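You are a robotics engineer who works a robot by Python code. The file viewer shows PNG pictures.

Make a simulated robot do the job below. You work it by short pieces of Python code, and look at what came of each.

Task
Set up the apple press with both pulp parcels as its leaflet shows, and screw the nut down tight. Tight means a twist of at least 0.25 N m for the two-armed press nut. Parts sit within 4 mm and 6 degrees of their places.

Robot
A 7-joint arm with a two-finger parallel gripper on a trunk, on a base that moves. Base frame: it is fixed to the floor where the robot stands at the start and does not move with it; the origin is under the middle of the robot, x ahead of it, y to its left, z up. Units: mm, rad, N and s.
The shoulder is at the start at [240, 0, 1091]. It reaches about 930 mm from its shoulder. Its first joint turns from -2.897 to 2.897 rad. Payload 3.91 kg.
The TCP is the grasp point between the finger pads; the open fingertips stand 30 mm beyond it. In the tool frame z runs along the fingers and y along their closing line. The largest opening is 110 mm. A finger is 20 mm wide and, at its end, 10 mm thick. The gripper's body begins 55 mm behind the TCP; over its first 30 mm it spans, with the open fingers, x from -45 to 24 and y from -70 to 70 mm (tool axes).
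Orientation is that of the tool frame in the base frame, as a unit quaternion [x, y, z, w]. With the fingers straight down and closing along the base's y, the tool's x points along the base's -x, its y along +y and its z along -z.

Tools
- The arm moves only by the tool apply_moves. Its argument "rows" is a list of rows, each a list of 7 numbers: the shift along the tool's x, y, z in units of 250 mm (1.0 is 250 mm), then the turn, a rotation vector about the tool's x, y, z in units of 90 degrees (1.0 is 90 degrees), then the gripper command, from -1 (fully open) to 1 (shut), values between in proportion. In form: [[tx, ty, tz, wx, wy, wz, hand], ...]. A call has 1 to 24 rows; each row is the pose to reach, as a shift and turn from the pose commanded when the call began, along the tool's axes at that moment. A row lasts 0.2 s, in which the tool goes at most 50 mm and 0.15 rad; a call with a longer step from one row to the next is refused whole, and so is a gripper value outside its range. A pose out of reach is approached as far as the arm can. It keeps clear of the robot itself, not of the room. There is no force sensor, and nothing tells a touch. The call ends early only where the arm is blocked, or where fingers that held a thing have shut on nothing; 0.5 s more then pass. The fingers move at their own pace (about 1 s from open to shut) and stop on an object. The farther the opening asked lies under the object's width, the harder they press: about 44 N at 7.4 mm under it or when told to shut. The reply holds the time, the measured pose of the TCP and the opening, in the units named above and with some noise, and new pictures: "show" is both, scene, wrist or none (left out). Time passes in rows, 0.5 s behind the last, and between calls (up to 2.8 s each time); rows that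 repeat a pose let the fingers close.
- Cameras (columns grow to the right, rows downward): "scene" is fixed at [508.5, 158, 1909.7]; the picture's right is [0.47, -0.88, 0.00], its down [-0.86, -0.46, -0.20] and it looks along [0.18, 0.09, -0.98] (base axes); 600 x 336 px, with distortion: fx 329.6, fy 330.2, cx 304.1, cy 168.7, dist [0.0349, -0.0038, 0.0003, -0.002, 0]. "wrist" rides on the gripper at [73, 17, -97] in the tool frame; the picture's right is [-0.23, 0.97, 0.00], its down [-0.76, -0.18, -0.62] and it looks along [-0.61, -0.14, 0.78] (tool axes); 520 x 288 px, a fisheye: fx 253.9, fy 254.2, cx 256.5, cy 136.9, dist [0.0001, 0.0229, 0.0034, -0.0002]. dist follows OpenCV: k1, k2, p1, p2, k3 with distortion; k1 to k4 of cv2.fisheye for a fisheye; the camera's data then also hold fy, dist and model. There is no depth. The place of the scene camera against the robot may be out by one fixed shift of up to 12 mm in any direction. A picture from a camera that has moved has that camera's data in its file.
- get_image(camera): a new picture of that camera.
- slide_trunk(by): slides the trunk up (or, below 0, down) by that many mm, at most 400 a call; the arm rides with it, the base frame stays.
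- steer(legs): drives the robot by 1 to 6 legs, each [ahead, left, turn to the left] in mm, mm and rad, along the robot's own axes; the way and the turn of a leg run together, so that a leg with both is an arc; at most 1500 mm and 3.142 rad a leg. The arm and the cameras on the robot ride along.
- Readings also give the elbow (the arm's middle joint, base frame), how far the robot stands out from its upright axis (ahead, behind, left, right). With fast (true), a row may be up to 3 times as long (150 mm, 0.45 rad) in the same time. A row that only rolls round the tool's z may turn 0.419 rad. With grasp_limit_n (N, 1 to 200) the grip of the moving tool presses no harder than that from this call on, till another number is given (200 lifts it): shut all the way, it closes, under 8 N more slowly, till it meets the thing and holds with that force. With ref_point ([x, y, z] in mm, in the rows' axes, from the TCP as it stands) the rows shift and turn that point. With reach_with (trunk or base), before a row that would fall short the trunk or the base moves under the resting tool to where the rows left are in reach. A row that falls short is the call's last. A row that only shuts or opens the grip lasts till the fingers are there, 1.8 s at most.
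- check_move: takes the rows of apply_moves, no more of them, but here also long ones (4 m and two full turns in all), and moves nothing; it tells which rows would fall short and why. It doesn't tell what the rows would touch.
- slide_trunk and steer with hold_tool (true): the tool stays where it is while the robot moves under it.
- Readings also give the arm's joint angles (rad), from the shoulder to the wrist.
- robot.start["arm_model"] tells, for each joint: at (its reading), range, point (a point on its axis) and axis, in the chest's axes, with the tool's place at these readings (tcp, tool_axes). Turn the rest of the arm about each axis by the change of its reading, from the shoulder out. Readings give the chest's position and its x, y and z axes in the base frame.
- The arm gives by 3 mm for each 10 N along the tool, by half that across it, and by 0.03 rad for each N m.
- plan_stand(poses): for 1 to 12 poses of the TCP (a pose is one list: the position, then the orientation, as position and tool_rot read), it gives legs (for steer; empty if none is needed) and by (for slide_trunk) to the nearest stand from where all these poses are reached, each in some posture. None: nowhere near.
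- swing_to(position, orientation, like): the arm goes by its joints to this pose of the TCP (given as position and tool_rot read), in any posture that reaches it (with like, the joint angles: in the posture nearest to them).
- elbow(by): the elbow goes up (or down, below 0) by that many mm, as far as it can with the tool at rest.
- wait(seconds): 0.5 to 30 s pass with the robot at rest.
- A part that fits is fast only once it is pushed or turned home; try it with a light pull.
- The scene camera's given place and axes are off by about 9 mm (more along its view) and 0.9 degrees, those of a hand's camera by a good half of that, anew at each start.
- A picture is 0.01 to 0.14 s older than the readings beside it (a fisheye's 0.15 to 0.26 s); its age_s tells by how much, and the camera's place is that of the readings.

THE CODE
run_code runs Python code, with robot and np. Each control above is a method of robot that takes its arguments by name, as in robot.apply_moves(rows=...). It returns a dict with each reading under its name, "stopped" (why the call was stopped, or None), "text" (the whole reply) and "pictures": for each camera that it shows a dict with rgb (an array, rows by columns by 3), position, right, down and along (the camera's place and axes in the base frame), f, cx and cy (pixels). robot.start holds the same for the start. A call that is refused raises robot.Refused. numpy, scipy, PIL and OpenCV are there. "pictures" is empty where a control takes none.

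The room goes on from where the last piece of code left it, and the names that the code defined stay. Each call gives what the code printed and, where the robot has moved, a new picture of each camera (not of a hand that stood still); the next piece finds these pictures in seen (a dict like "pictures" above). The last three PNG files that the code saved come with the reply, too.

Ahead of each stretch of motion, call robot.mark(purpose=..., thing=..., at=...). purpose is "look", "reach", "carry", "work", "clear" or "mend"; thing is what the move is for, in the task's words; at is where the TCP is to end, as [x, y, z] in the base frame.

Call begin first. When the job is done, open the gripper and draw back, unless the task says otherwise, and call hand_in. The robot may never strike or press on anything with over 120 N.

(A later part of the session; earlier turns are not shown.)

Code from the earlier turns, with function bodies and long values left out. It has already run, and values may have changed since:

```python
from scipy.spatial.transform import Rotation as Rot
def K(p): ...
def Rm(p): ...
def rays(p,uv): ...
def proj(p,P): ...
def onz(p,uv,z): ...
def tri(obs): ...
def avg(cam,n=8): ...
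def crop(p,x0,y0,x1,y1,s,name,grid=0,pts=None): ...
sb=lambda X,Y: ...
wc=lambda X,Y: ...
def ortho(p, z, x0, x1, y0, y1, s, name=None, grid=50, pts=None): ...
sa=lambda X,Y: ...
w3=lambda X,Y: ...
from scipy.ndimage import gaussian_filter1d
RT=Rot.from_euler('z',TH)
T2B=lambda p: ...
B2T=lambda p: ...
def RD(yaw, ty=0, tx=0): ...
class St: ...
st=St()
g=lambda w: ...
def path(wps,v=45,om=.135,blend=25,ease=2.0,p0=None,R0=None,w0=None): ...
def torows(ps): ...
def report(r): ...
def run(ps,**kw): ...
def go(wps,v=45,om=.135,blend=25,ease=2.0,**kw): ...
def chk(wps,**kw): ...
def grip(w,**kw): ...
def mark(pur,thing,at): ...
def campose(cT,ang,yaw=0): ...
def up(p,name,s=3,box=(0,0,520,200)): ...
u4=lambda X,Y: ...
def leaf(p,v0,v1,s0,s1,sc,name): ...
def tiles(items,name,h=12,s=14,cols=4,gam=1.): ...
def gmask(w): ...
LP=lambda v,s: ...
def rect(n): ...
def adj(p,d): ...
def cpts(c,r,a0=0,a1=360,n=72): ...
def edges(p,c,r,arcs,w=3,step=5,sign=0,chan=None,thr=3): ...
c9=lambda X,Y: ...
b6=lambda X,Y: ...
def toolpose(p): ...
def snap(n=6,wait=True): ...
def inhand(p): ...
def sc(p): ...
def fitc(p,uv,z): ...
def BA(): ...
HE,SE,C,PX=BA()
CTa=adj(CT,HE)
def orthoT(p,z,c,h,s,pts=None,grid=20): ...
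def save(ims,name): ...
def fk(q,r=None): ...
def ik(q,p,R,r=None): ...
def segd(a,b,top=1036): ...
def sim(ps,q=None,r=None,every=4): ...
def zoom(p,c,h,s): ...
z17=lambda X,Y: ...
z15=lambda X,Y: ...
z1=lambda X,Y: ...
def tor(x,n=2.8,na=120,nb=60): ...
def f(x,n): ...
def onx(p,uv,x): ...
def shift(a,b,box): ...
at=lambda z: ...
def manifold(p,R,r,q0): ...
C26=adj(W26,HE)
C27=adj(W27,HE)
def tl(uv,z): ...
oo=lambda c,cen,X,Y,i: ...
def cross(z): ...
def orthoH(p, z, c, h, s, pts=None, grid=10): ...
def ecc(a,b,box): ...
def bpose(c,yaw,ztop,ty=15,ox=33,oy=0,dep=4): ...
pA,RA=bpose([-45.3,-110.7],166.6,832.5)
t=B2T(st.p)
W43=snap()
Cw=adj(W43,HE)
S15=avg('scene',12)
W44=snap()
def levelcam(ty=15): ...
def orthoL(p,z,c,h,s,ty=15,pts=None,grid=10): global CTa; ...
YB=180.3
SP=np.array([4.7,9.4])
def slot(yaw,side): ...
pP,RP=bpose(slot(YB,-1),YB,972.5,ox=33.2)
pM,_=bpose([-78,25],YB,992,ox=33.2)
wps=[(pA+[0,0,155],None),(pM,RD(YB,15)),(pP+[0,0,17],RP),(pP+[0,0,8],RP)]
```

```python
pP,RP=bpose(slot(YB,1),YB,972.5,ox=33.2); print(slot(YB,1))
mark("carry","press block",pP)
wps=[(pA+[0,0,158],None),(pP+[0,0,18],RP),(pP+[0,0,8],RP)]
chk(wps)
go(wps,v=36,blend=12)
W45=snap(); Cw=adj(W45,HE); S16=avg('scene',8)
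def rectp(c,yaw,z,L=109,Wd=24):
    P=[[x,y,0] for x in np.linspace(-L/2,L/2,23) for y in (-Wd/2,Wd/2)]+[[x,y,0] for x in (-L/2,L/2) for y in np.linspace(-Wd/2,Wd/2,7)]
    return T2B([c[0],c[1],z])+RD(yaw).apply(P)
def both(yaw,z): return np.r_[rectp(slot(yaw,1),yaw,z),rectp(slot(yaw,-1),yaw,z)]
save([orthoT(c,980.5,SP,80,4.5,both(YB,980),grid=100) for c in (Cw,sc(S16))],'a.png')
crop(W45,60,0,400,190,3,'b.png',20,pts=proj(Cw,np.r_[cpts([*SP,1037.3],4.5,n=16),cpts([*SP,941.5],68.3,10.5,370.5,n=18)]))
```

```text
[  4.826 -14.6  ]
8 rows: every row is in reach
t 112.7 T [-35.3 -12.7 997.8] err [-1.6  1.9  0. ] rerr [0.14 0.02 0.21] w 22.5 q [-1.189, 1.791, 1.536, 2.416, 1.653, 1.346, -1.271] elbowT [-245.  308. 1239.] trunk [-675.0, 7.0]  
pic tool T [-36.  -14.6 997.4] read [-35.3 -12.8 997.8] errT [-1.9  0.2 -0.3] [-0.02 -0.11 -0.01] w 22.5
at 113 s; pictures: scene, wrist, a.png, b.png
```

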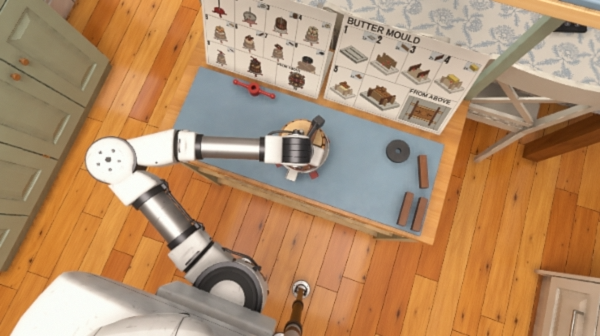

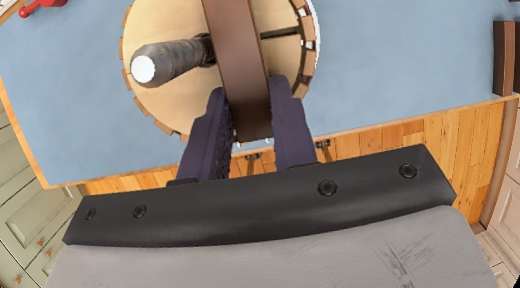

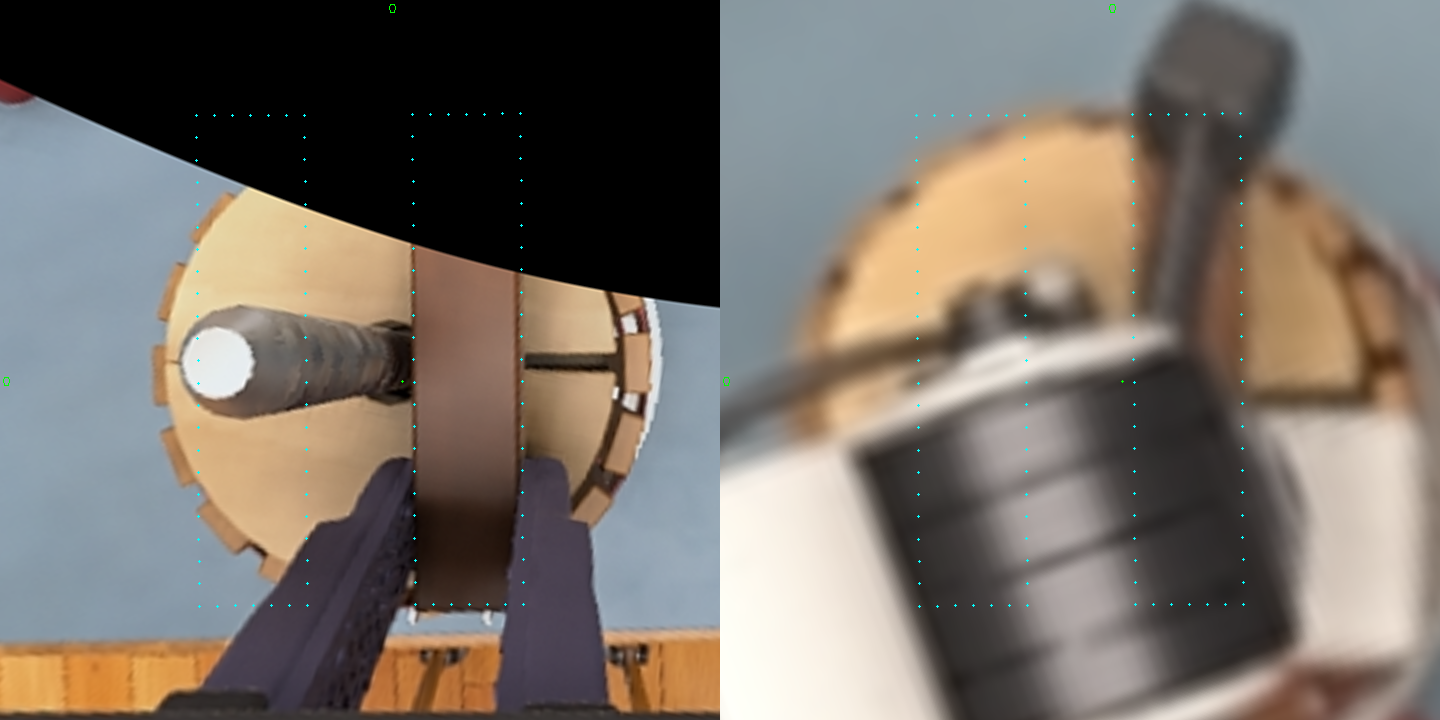

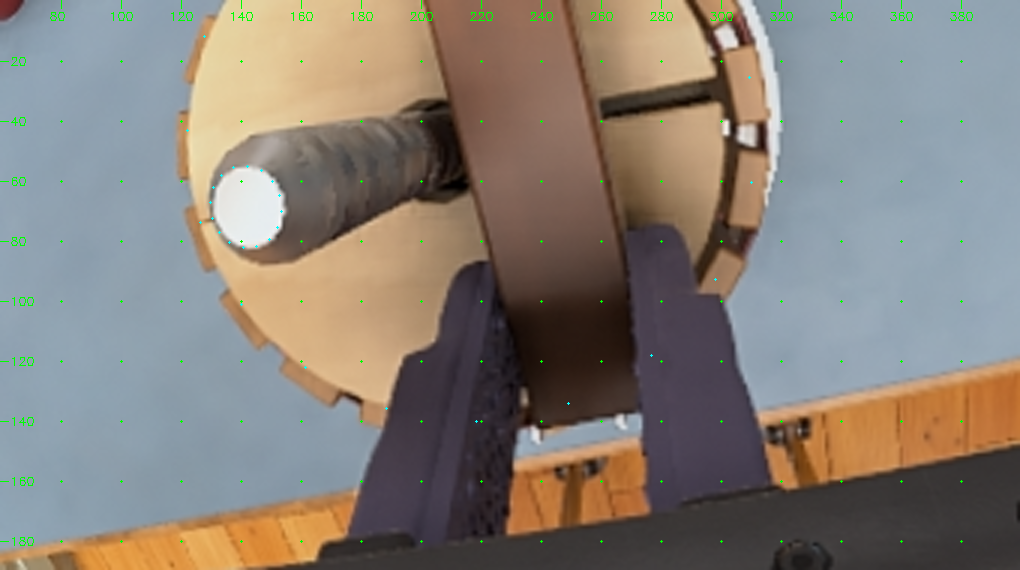

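```python
go([(pP+RT.apply([1.5,0,0]),RP)],v=6,ease=1)
W46=snap(3)
mark("clear","press block",st.p)
grip(35)
W47=snap(4); Cw=adj(W47,HE)
save([orthoT(adj(w,HE),972.5,SP,80,4.5,both(YB,972),grid=100) for w in (W46,W47)],'a.png')
pB,RB=bpose([-61,-372],181,832.5); pC,RC_=bpose([-62,-418],181,832.5); pD,RD_=bpose([76,-390],198.5,832.5)
for p,R in ((pB,RB),(pC,RC_),(pD,RD_)): sim(path([(st.p+[0,0,30],None),(p+[0,0,120],R),(p,R)]),every=100)
```

```text
t 113.9 T [-34.6 -13.8 992. ] err [-2.1  0.7  2.2] rerr [0.14 0.13 0.09] w 22.5 q [-1.182, 1.784, 1.555, 2.41, 1.667, 1.34, -1.272] elbowT [-244.  307. 1236.] trunk [-675.0, 7.0]  
pic tool T [-34.  -14.8 991.4] read [-34.6 -13.8 992. ] errT [-1.4  0.   1.6] [0.07 0.08 0.07] w 22.5
t 115.2 T [-33.9 -14.9 989.5] err [-1.3 -0.3 -0.3] rerr [-0.08  0.    0.06] w 34.7 q [-1.18, 1.782, 1.56, 2.41, 1.672, 1.339, -1.274] elbowT [-244.  311. 1238.] trunk [-675.0, 7.0]  
pic tool T [-34.9 -16.6 988.7] read [-33.9 -14.9 989.6] errT [-2.4 -1.8 -1. ] [-0.13 -0.07 -0.  ] w 34.7
0 [ -33.  -15. 1000.] q [-1.18  1.79  1.53  2.4   1.64  1.35 -1.26] elb [-243.  307. 1241.] fore 187 hand 38 miss 0.0
13 [-100. -373.  850.] q [ 0.03  1.63  1.92  1.94  1.88  1.34 -2.07] elb [ -51.  -50. 1172.] fore 158 hand 394 miss 0.0
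0 [ -33.  -15. 1000.] q [-1.18  1.79  1.53  2.4   1.64  1.35 -1.26] elb [-243.  307. 1242.] fore 187 hand 38 miss 0.0
14 [-101. -419.  850.] q [ 0.15  1.62  1.9   1.81  1.85  1.35 -2.04] elb [ -59.  -92. 1168.] fore 178 hand 439 miss 0.0
0 [ -33.  -15. 1000.] q [-1.18  1.79  1.53  2.4   1.64  1.35 -1.26] elb [-243.  307. 1241.] fore 187 hand 38 miss 0.0
14 [  39. -402.  850.] q [ 0.11  1.58  1.88  1.45  1.78  1.35 -1.93] elb [ -55.  -76. 1153.] fore 157 hand 411 miss 0.0
at 116 s; pictures: scene, wrist, a.png
```

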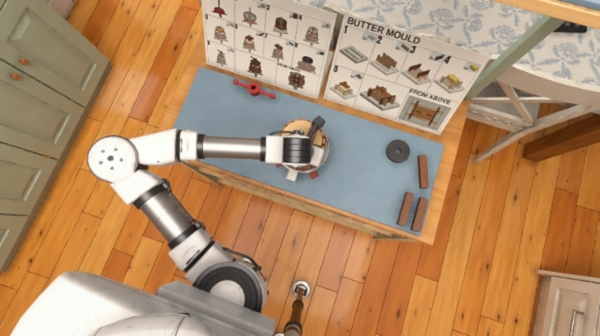

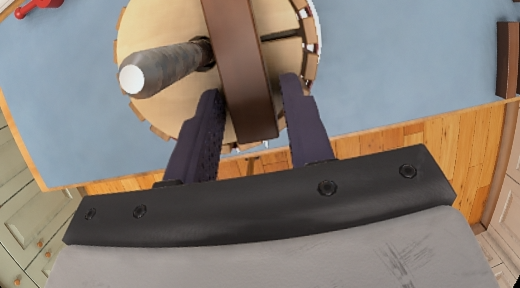

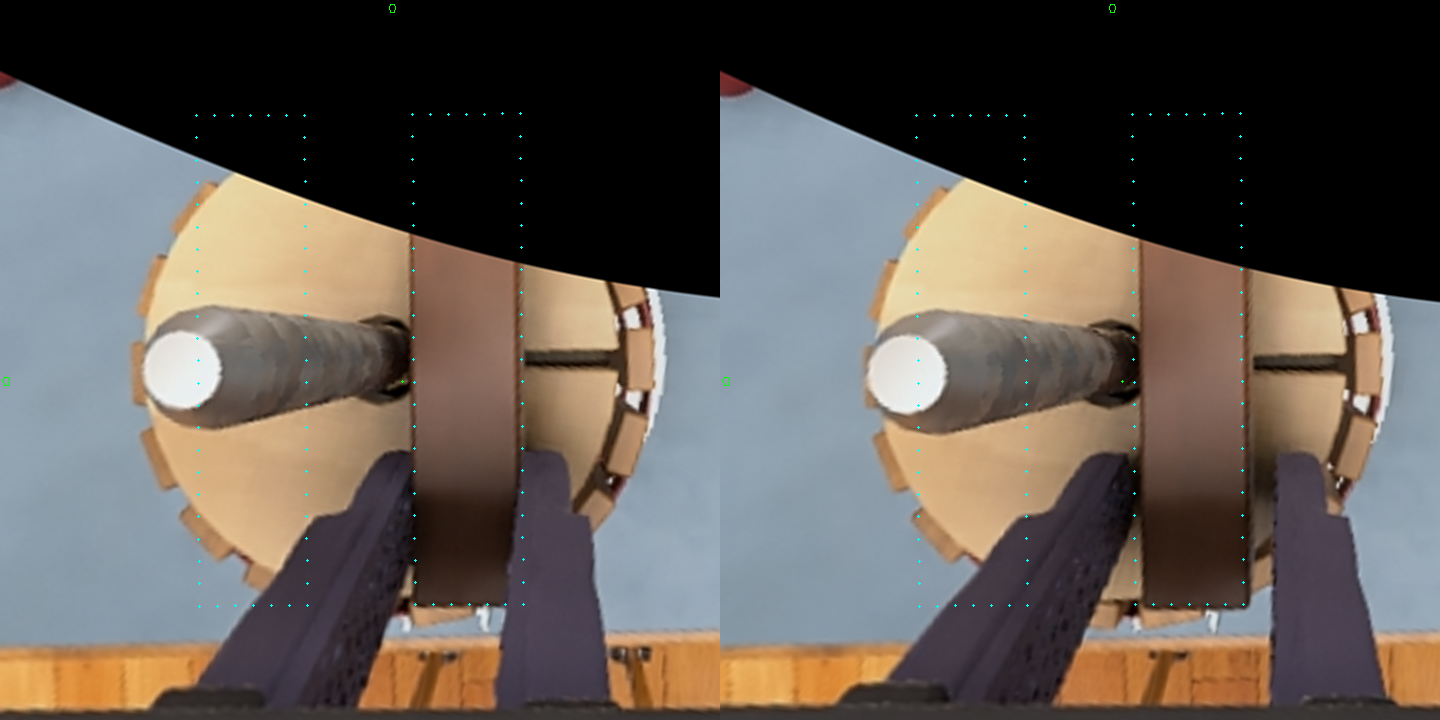

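```python
mark("reach","second press block",pB)
go([(st.p+[0,0,36],None),(T2B([-50,-100,1020]),None),(pB+[0,0,80],RB),(pB+[0,0,30],RB,35)],blend=14)
W48=snap(); Cw=adj(W48,HE); S17=avg('scene',8)
pts=fk(st.q)[2]; print('fore',segd(pts[4],pts[5]),segd(pts[3],pts[4]),segd(pts[2],pts[3]))
save([orthoT(Cw,832.5,[-65,-392],75,5,np.r_[rectp([-61,-372],181,832),rectp([-62,-418],181,832)])],'a.png')
```

```text
t 118.7 T [ -98.2 -372.4  880. ] err [1.5 0.5 0.2] rerr [-0.04  0.01 -0.06] w 34.7 q [0.016, 1.677, 1.866, 1.967, 1.831, 1.374, -2.051] elbowT [ -51.  -42. 1189.] trunk [-675.0, 7.0]  
pic tool T [ -98.3 -371.1  878.9] read [ -98.4 -372.4  879.9] errT [ 1.4  1.6 -0.9] [-0.04 -0.15 -0.08] w 34.7
fore 214.77675718307904 171.2430027291127 171.2430027291127
at 119 s; pictures: scene, wrist, a.png
```

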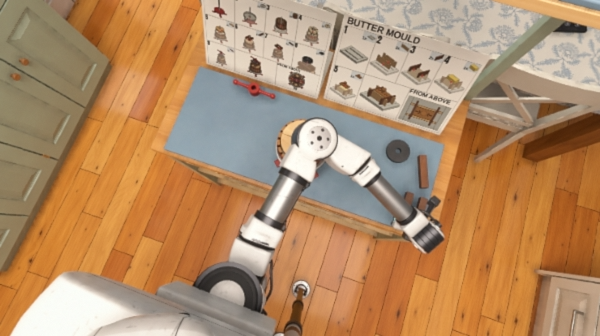

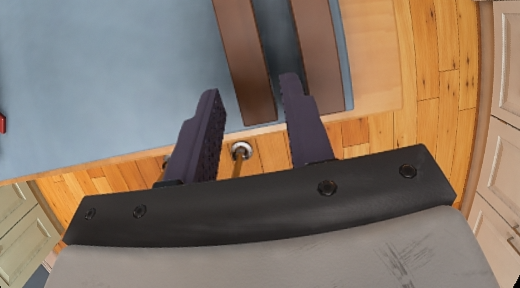

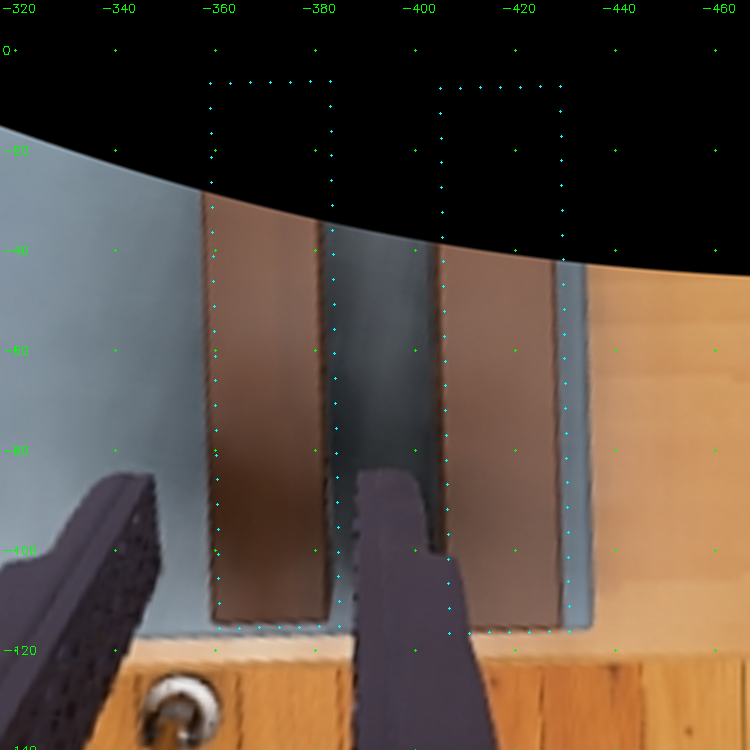

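```python
def blockend(p):
    im=orthoL(p,-4,[-21,0],10,10,grid=1000).astype(float); pr=im[:,50:130].mean(1); gr=np.linalg.norm(gaussian_filter1d(pr,3,axis=0,order=1),axis=1); i=gr.argmax(); return -11-(i+.5)/10
print('A',blockend(W44))
go([(pB,RB)],v=18,ease=1)
r=grip(8); assert 20<r['gripper_width']<26
W49=snap(4); ox=blockend(W49)+54.5; print(ox); assert 29<ox<37
pP,RP=bpose(slot(YB,-1),YB,974,ox=ox)
mark("carry","second press block",pP)
pM,_=bpose([0,-110],YB,1075,ox=ox)
go([(pB+[0,0,60],None),(pM,RP),(pP+[0,0,101],RP),(pP+[0,0,8],RP)],v=42,blend=12,ease=2.5)
W50=snap(); Cw=adj(W50,HE)
save([orthoT(Cw,982,SP,80,4.5,both(YB,980),grid=100),orthoL(W49,-4,[15,0],60,6)],'a.png')
crop(W50,100,0,440,190,3,'b.png',20,pts=proj(Cw,np.r_[cpts([*SP,1037.3],4.5,n=16),rectp(slot(YB,1),YB,974)]))
```

```text
A -21.35
t 120.1 T [-100.4 -373.2  849.6] err [-0.6 -0.6 -0.2] rerr [-0.04  0.01 -0.06] w 34.7 q [0.037, 1.634, 1.915, 1.941, 1.883, 1.346, -2.065] elbowT [ -51.  -51. 1175.] trunk [-675.0, 7.0]  
t 120.8 T [-100.4 -373.1  849.6] err [-0.6 -0.5 -0.2] rerr [-0.04  0.01 -0.06] w 22.7 q [0.037, 1.634, 1.915, 1.943, 1.883, 1.346, -2.066] elbowT [ -51.  -51. 1175.] trunk [-675.0, 7.0]  
pic tool T [ -99.  -372.7  850.1] read [-100.4 -373.1  849.6] errT [ 0.7 -0.1  0.4] [ 0.08 -0.04 -0.05] w 22.7
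32.25
t 125.4 T [ -35.5   31.3 1000.7] err [-1.8 -2.2  1.4] rerr [-0.07  0.12 -0.05] w 22.7 q [-1.321, 1.676, 1.484, 2.405, 1.669, 1.433, -1.112] elbowT [-286.  334. 1200.] trunk [-675.0, 7.0]  
pic tool T [ -35.4   31.6 1000. ] read [ -35.3   31.3 1000.8] errT [-2.  -1.6  0.7] [ 0.03  0.07 -0.02] w 22.7
at 126 s; pictures: scene, wrist, a.png, b.png
```

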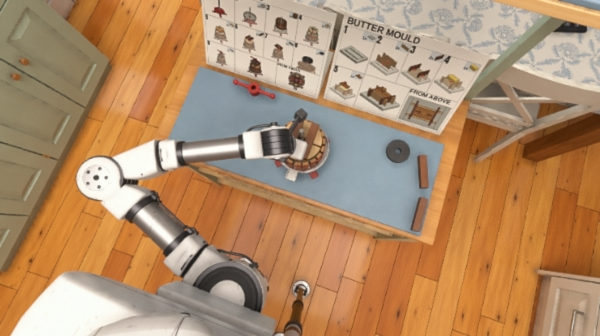

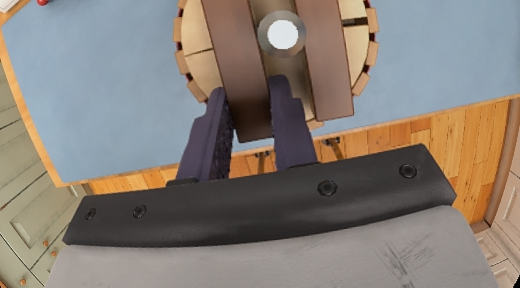

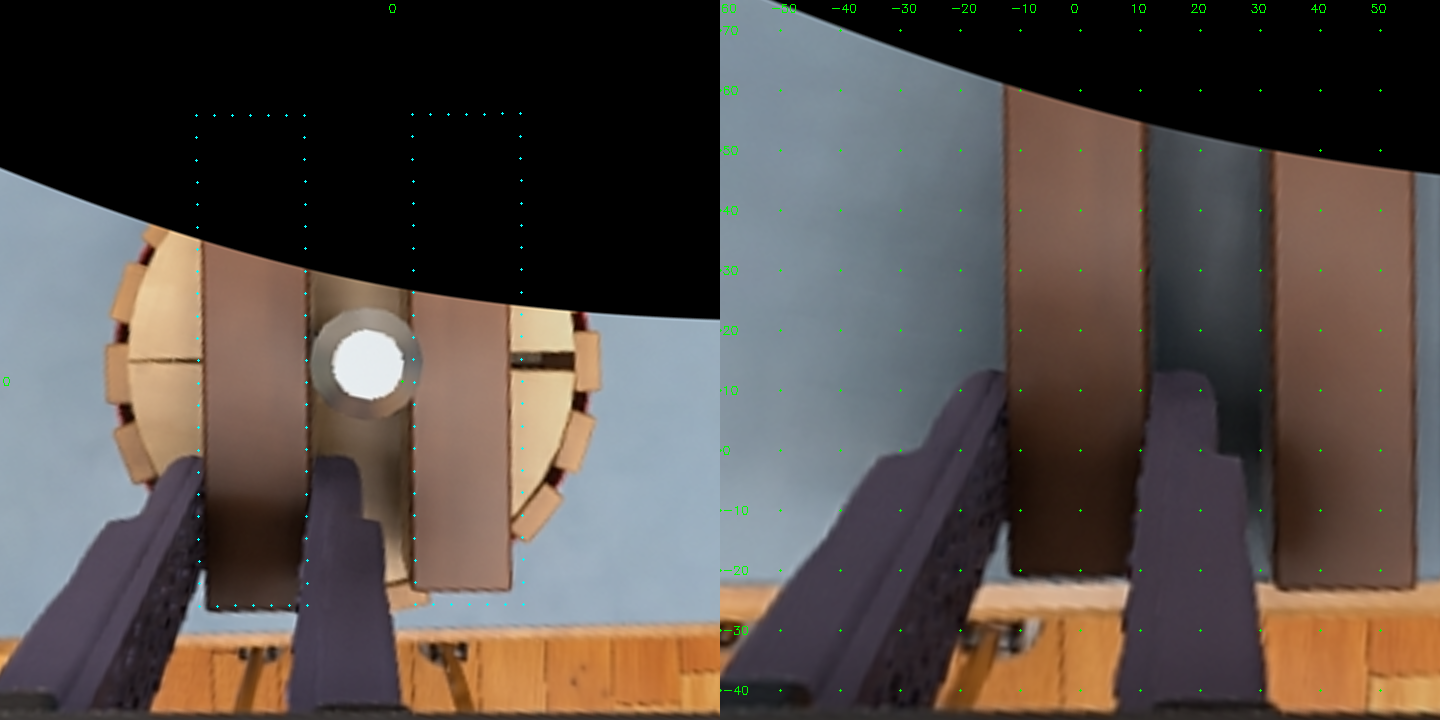

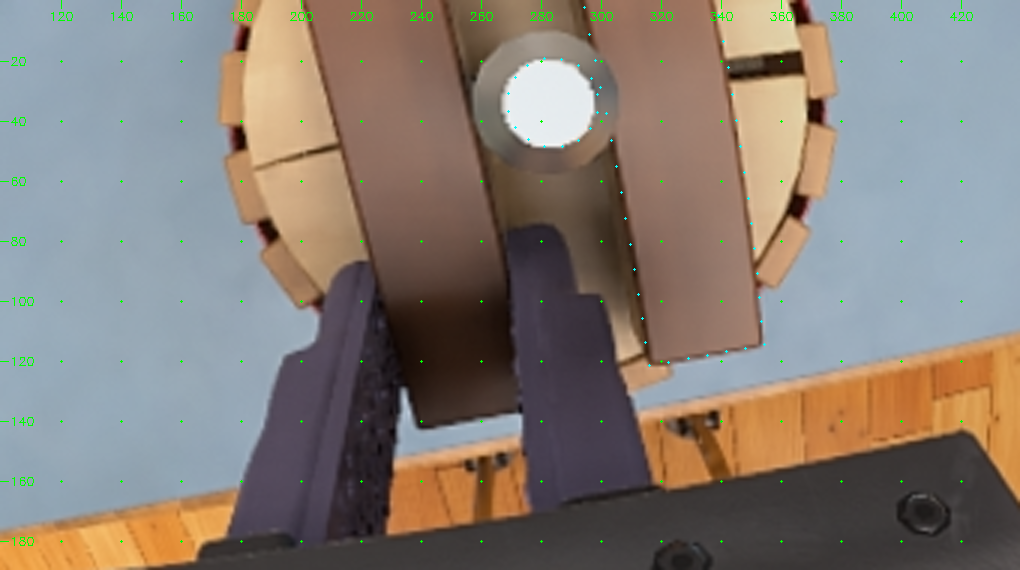

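```python
go([(pP+RT.apply([1.0,1.0,0]),RP)],v=6,ease=1)
mark("clear","second press block",st.p)
grip(35)
W51=snap(4); Cw=adj(W51,HE)
save([orthoT(Cw,974,SP,80,4.5,both(YB,974),grid=100)],'a.png')
pC,RC_=bpose([-61.5,-417.3],181,832.5)
mark("reach","third press block",pC)
go([(st.p+[0,0,36],None),(T2B([-50,-70,1028]),None),(pC+[0,0,80],RC_),(pC+[0,0,30],RC_,36)],blend=14)
W52=snap(); Cw=adj(W52,HE)
save([orthoT(Cw,832.5,[-65,-412],75,5,rectp([-61.5,-417.3],181,832))],'b.png')
for side in (-1,1):
    p,R=bpose(slot(270.3,side),270.3,998); sim(path([(pC+[0,0,120],None),(p+[0,0,20],R),(p,R)]),every=100)
```

```text
t 126.7 T [-32.7  33.5 992.4] err [-0.2 -0.7  1.1] rerr [-0.07 -0.11  0.06] w 22.7 q [-1.321, 1.667, 1.51, 2.402, 1.696, 1.422, -1.11] elbowT [-287.  333. 1198.] trunk [-675.0, 7.0]  
t 127.5 T [-32.7  33.4 992.3] err [-0.2 -0.8  1. ] rerr [-0.08  0.    0.06] w 34.8 q [-1.321, 1.667, 1.508, 2.402, 1.695, 1.422, -1.11] elbowT [-287.  333. 1198.] trunk [-675.0, 7.0]  
pic tool T [-32.9  32.8 990.5] read [-32.7  33.4 992.4] errT [-0.5 -1.4 -0.8] [ 0.07 -0.09  0.02] w 34.8
t 131.5 T [-101.1 -417.   878.8] err [-1.   0.8 -1. ] rerr [-0.14 -0.12 -0.07] w 34.8 q [0.115, 1.599, 1.808, 1.836, 1.852, 1.44, -2.014] elbowT [ -57.  -78. 1161.] trunk [-675.0, 7.0]  
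pic tool T [ -98.8 -416.4  879. ] read [-101.  -417.1  878.6] errT [ 1.4  1.6 -0.8] [-0.25 -0.21 -0.05] w 34.8
0 [-100. -418.  891.] q [ 0.12  1.61  1.79  1.83  1.83  1.46 -2.01] elb [ -57.  -80. 1168.] fore 171 hand 438 miss 0.0
15 [ -19.  -29. 1015.] q [-0.89  1.8   1.54  2.16  1.44  1.72 -2.83] elb [-164.  248. 1243.] fore 192 hand 39 miss 0.0
0 [-100. -418.  891.] q [ 0.12  1.61  1.79  1.83  1.83  1.46 -2.01] elb [ -57.  -80. 1168.] fore 171 hand 438 miss 0.0
15 [  29.  -29. 1015.] q [-0.83  1.8   1.58  2.    1.47  1.71 -2.73] elb [-148.  232. 1241.] fore 186 hand 39 miss 0.0
at 132 s; pictures: scene, wrist, a.png, b.png
```

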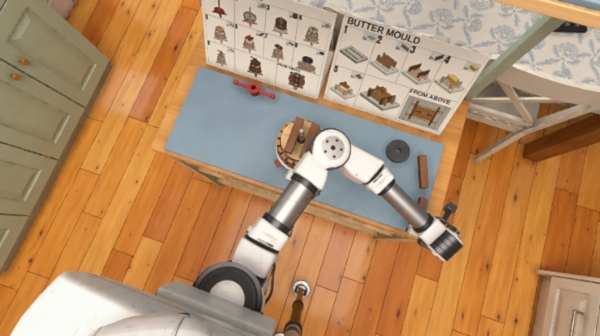

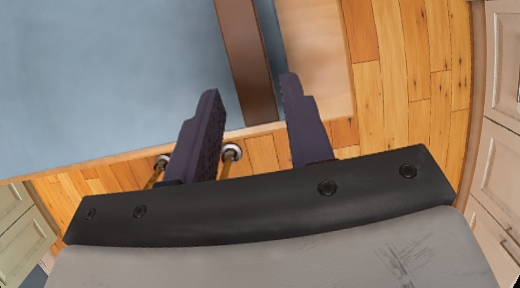

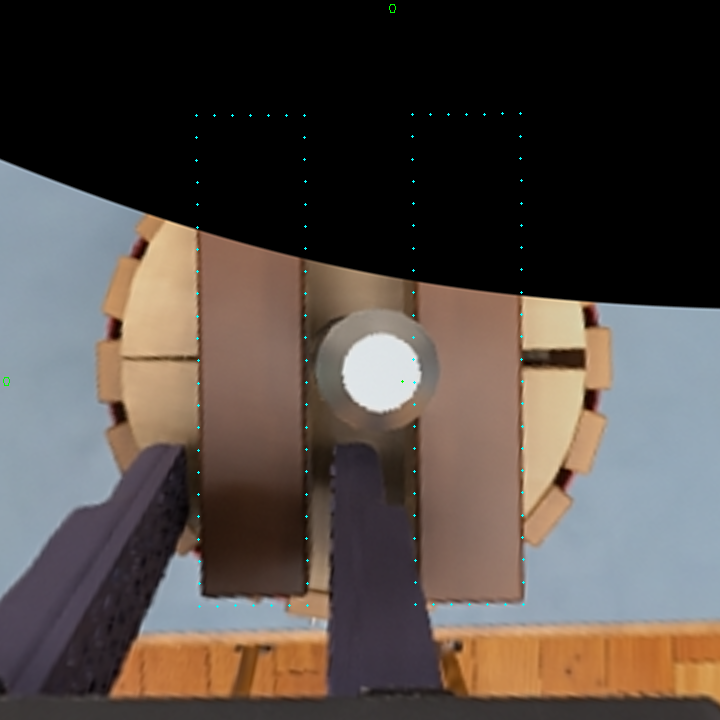

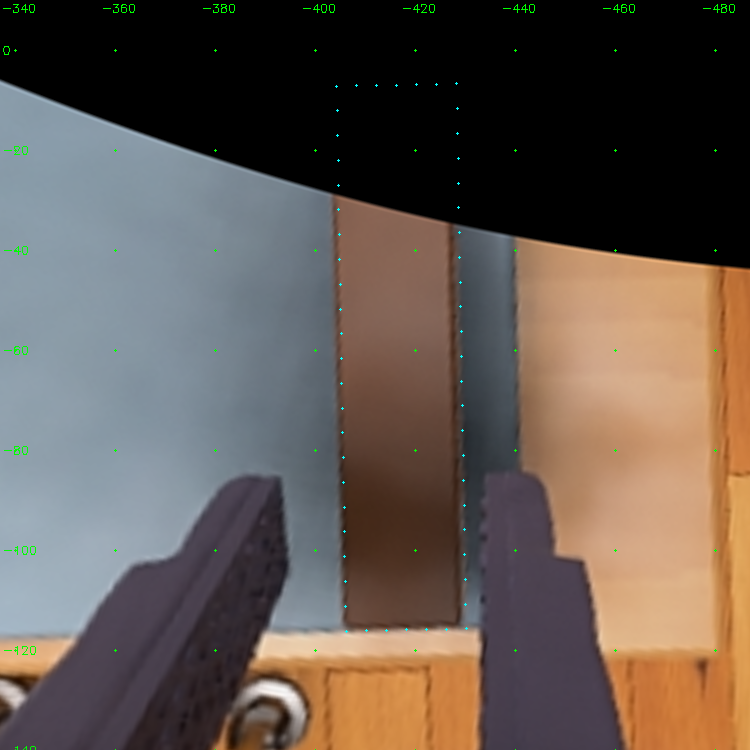

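```python
go([(pC,RC_)],v=18,ease=1)
r=grip(8); assert 20<r['gripper_width']<26
YU=270.3
pP,RP=bpose(slot(YU,-1),YU,998,ox=33)
mark("carry","third press block",pP)
pM,_=bpose(slot(YU,-1)+[-6,-130],YU,1020,ox=33)
wps=[(pC+[0,0,50],None),(pM,RP),(pP+[0,0,20],RP),(pP+[0,0,9],RP)]; chk(wps)
go(wps,v=42,blend=12,ease=2.5)
W53=snap(); Cw=adj(W53,HE)
save([orthoT(Cw,1007,SP,80,4.5,both(YU,1007),grid=100),orthoT(Cw,974.5,SP,80,4.5,both(YB,974),grid=100)],'a.png')
crop(W53,100,0,440,190,3,'b.png',20,pts=proj(Cw,np.r_[cpts([*SP,1037.3],4.5,n=16)]))
```

```text
t 133.0 T [-102.1 -417.6  848. ] err [-1.9  0.1 -1.8] rerr [-0.14 -0.12 -0.07] w 34.8 q [0.131, 1.557, 1.854, 1.81, 1.902, 1.407, -2.025] elbowT [ -55.  -85. 1145.] trunk [-675.0, 7.0]  
t 133.7 T [-101.8 -417.4  847.9] err [-1.6  0.3 -1.9] rerr [-0.13 -0.25 -0.06] w 22.8 q [0.129, 1.557, 1.854, 1.81, 1.902, 1.407, -2.025] elbowT [ -55.  -85. 1145.] trunk [-675.0, 7.0]  
18 rows: every row is in reach
t 137.9 T [ -21.3  -29.1 1025.2] err [-2.2 -0.1  0.9] rerr [-0.1   0.15  0.05] w 22.8 q [-0.904, 1.888, 1.56, 2.159, 1.382, 1.651, -2.813] elbowT [-170.  243. 1275.] trunk [-675.0, 7.0]  
pic tool T [ -20.6  -29.8 1024.3] read [ -21.2  -29.2 1025.5] errT [-1.5 -0.3  0.1] [-0.12  0.07  0.07] w 22.8
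at 138 s; pictures: scene, wrist, a.png, b.png
```

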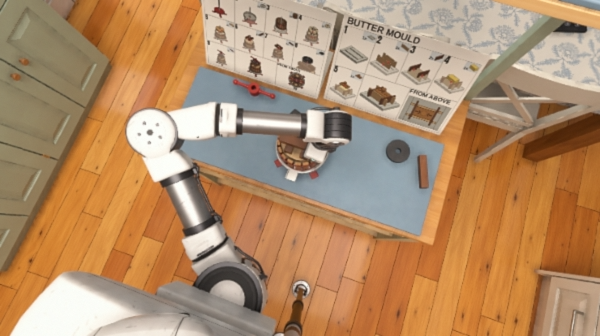

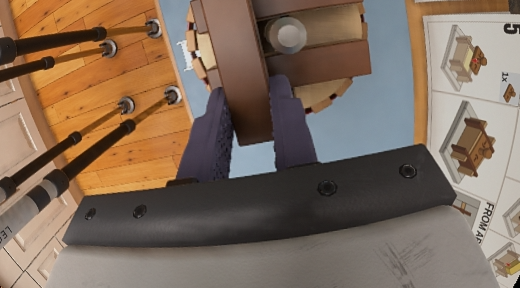

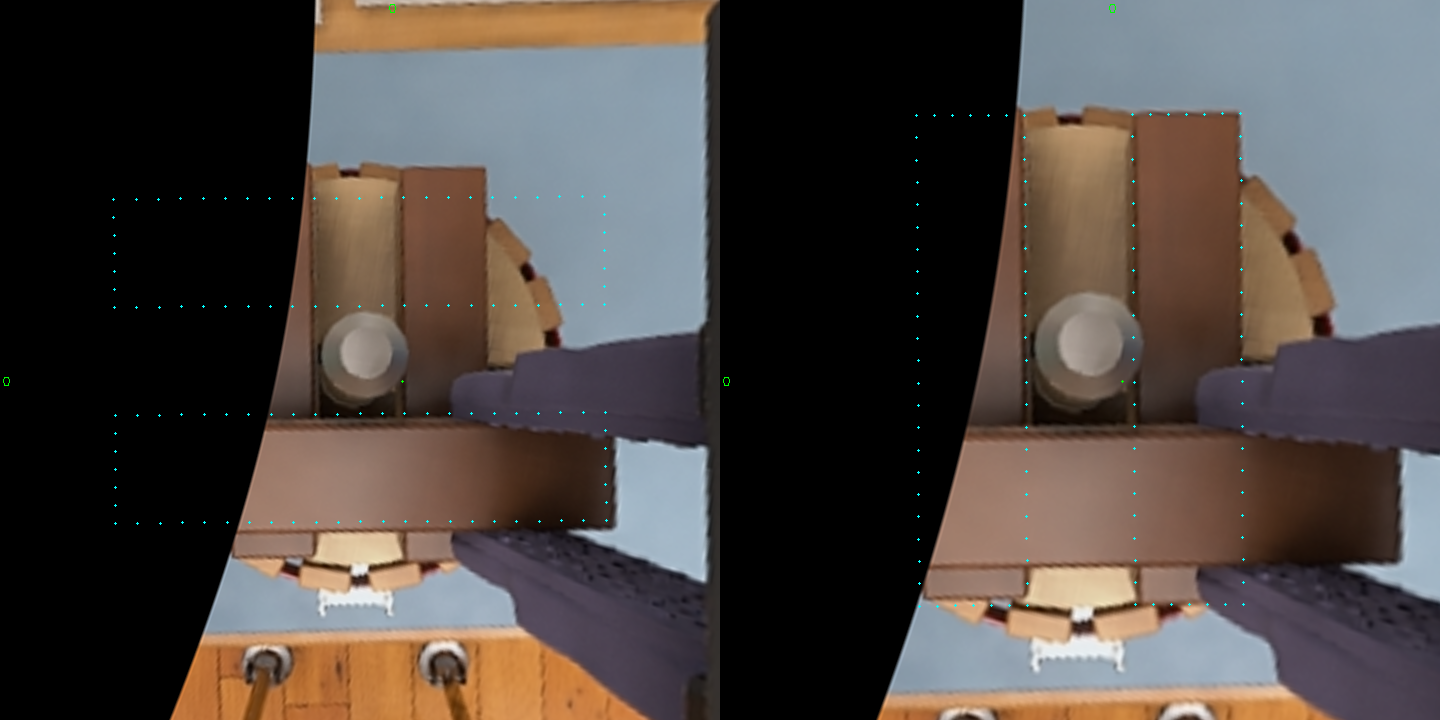

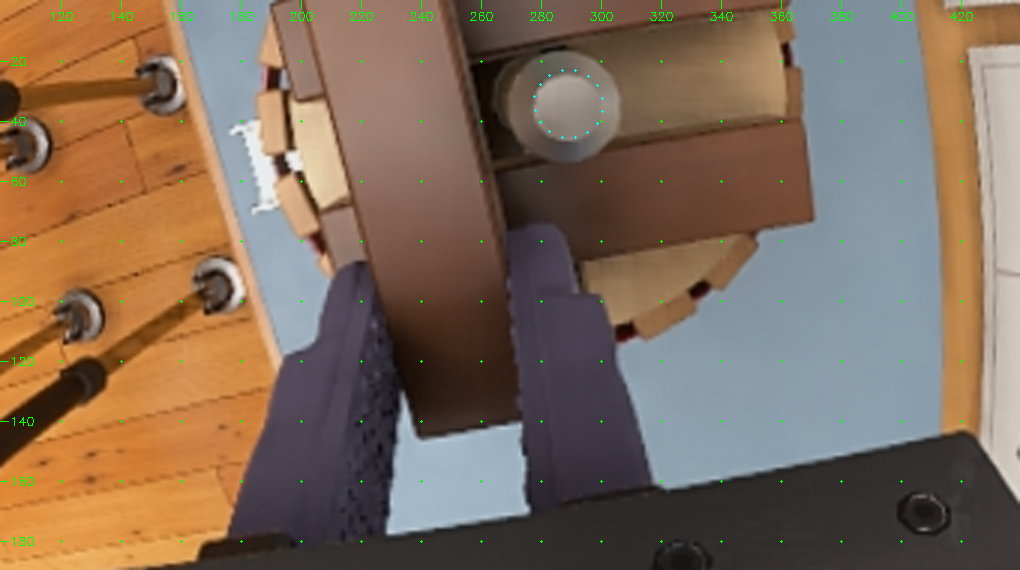

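```python
go([(pP+RT.apply([1.7,1.2,-1]),RP)],v=6,ease=1)
mark("clear","third press block",st.p)
grip(35)
W54=snap(4); Cw=adj(W54,HE)
save([orthoT(Cw,998,SP,80,4.5,both(YU,998),grid=100),orthoT(Cw,974.5,SP,80,4.5,both(YB,974),grid=100)],'a.png')
cD=[77.5,-391]; yD=198.3
pD,RD_=bpose(cD,yD,832.5)
mark("reach","fourth press block",pD)
go([(st.p+[0,0,34],None),(T2B([-10,-130,1045]),RD(250,15)),(pD+[0,0,80],RD_),(pD+[0,0,30],RD_,36)],blend=14)
W55=snap(); Cw=adj(W55,HE); S18=avg('scene',8)
save([orthoT(Cw,832.5,[60,-392],75,5,rectp(cD,yD,832)),orthoT(Cw,817,[110,-295],75,5)],'b.png')
```

```text
t 139.3 T [ -20.1  -28.6 1014.7] err [-2.6 -0.8  0.4] rerr [-0.08 -0.03  0.18] w 22.8 q [-0.899, 1.876, 1.587, 2.161, 1.405, 1.637, -2.819] elbowT [-169.  240. 1266.] trunk [-675.0, 7.0]  
t 140.1 T [ -20.1  -28.7 1014.6] err [-2.6 -0.9  0.3] rerr [ 0.01 -0.09  0.1 ] w 34.9 q [-0.897, 1.878, 1.587, 2.161, 1.405, 1.637, -2.82] elbowT [-170.  243. 1267.] trunk [-675.0, 7.0]  
pic tool T [ -19.8  -28.7 1012.1] read [ -20.1  -28.7 1014.6] errT [-2.4 -0.5 -2.2] [ 0.09  0.08 -0.04] w 34.9
t 144.0 T [  39.3 -403.6  879.1] err [-1.3 -0.7 -0.7] rerr [-0.01  0.09  0.13] w 34.9 q [0.099, 1.618, 1.84, 1.463, 1.744, 1.391, -1.922] elbowT [ -57.  -72. 1167.] trunk [-675.0, 7.0]  
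pic tool T [  40.3 -404.8  879.8] read [  39.5 -403.5  879.4] errT [-0.5 -1.6  0. ] [ 0.03 -0.03  0.16] w 34.9
at 144 s; pictures: scene, wrist, a.png, b.png
```

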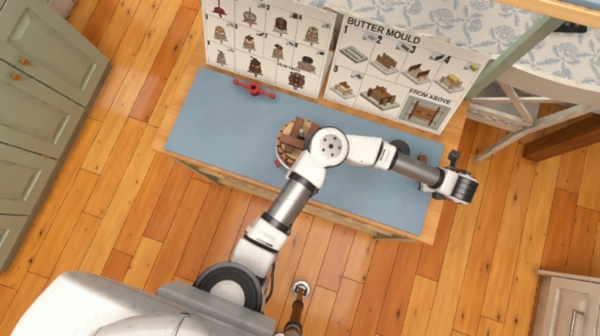

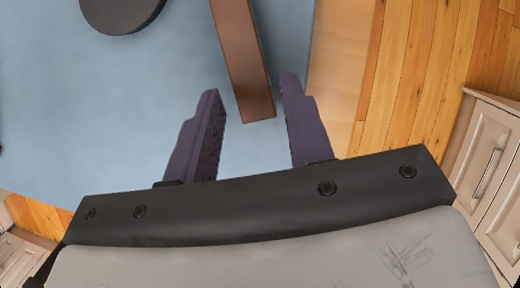

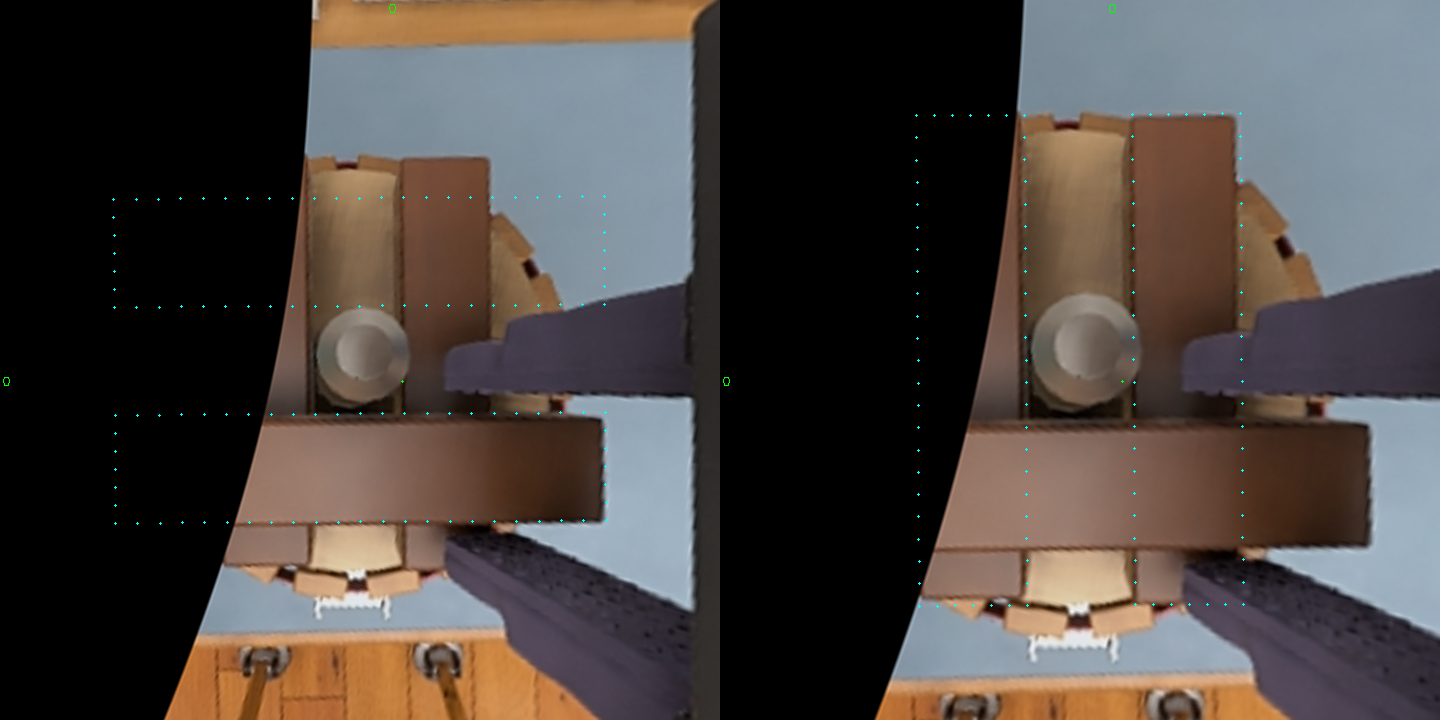

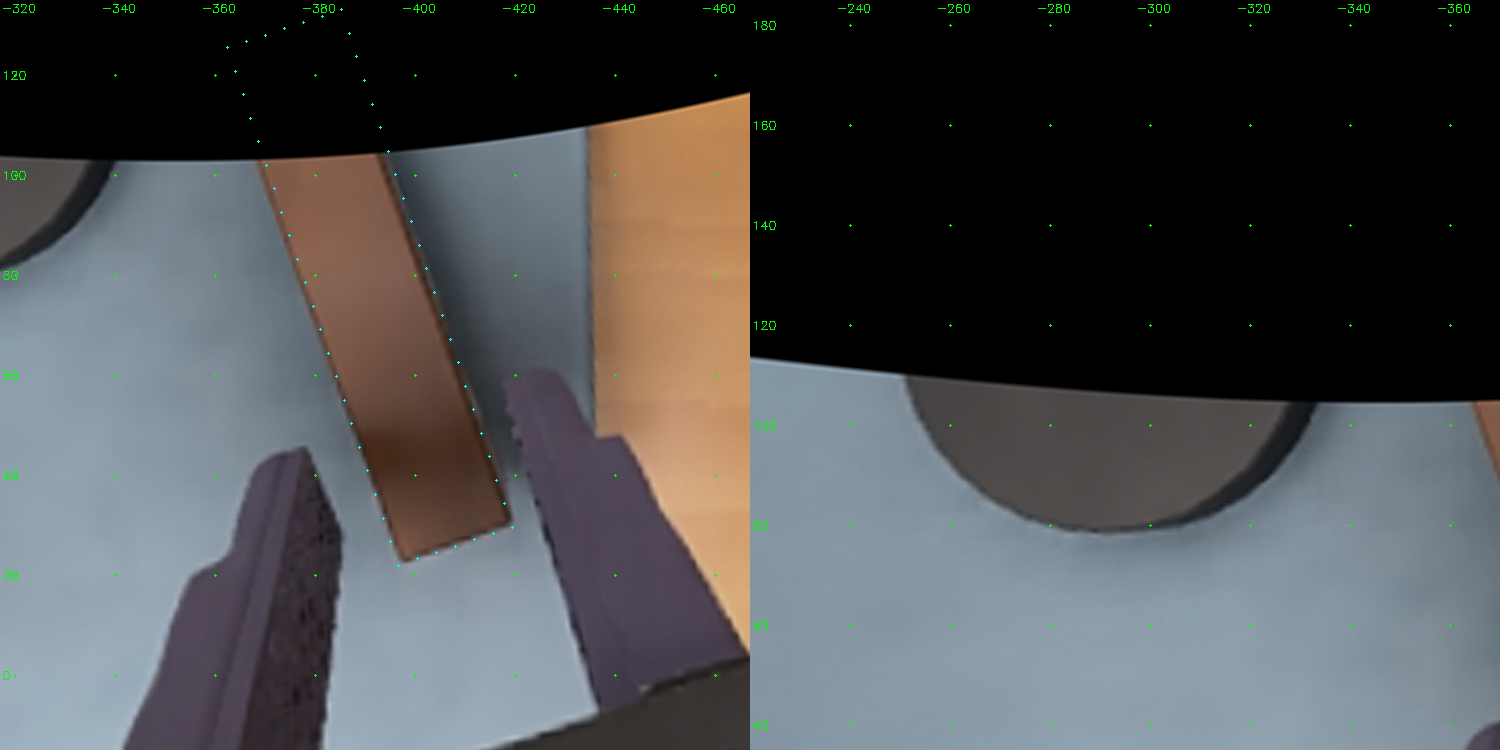

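```python
pD,RD_=bpose([78.2,-389.8],199.2,832.5)
go([(pD,RD_)],v=18,ease=1)
r=grip(8); assert 20<r['gripper_width']<26
pP,RP=bpose(slot(YU,1),YU,998,ox=33)
mark("carry","fourth press block",pP)
pM,_=bpose(slot(YU,1)+[6,-130],YU,1030,ox=33)
wps=[(pD+[0,0,50],None),(pM,RP),(pP+[0,0,30],RP),(pP+[0,0,9],RP)]; chk(wps)
go(wps,v=42,blend=10,ease=2.5)
W56=snap(); Cw=adj(W56,HE)
save([orthoT(Cw,1007,SP,80,4.5,both(YU,1007),grid=100),orthoT(Cw,998,SP,80,4.5,both(YU,974),grid=100)],'a.png')
crop(W56,60,0,400,190,3,'b.png',20,pts=proj(Cw,np.r_[cpts([*SP,1037.3],4.5,n=16)]))
save([orthoT(c,817,[117,-290],55,4.5) for c in (C26,C27,C['S'])],'c.png')
```

```text
t 145.5 T [  40.8 -401.7  849.4] err [-1.   0.7 -0.4] rerr [-0.07  0.06 -0.3 ] w 34.9 q [0.106, 1.578, 1.873, 1.44, 1.777, 1.356, -1.934] elbowT [ -55.  -79. 1155.] trunk [-675.0, 7.0]  
t 146.4 T [  40.9 -401.7  849.4] err [-0.9  0.7 -0.4] rerr [-0.06  0.16  0.3 ] w 22.5 q [0.108, 1.576, 1.873, 1.438, 1.777, 1.358, -1.941] elbowT [ -59.  -78. 1152.] trunk [-675.0, 7.0]  
16 rows: every row is in reach
t 150.2 T [  28.4  -30.9 1023.3] err [-0.2 -1.8 -1. ] rerr [-0.06 -0.14 -0.23] w 22.5 q [-0.831, 1.855, 1.59, 1.995, 1.426, 1.676, -2.721] elbowT [-146.  229. 1258.] trunk [-675.0, 7.0]  
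pic tool T [  29.4  -33.3 1023.6] read [  28.5  -31.2 1023.5] errT [ 0.5 -4.1 -0.7] [-0.1  -0.14 -0.14] w 22.5
at 151 s; pictures: scene, wrist, a.png, b.png, c.png
```

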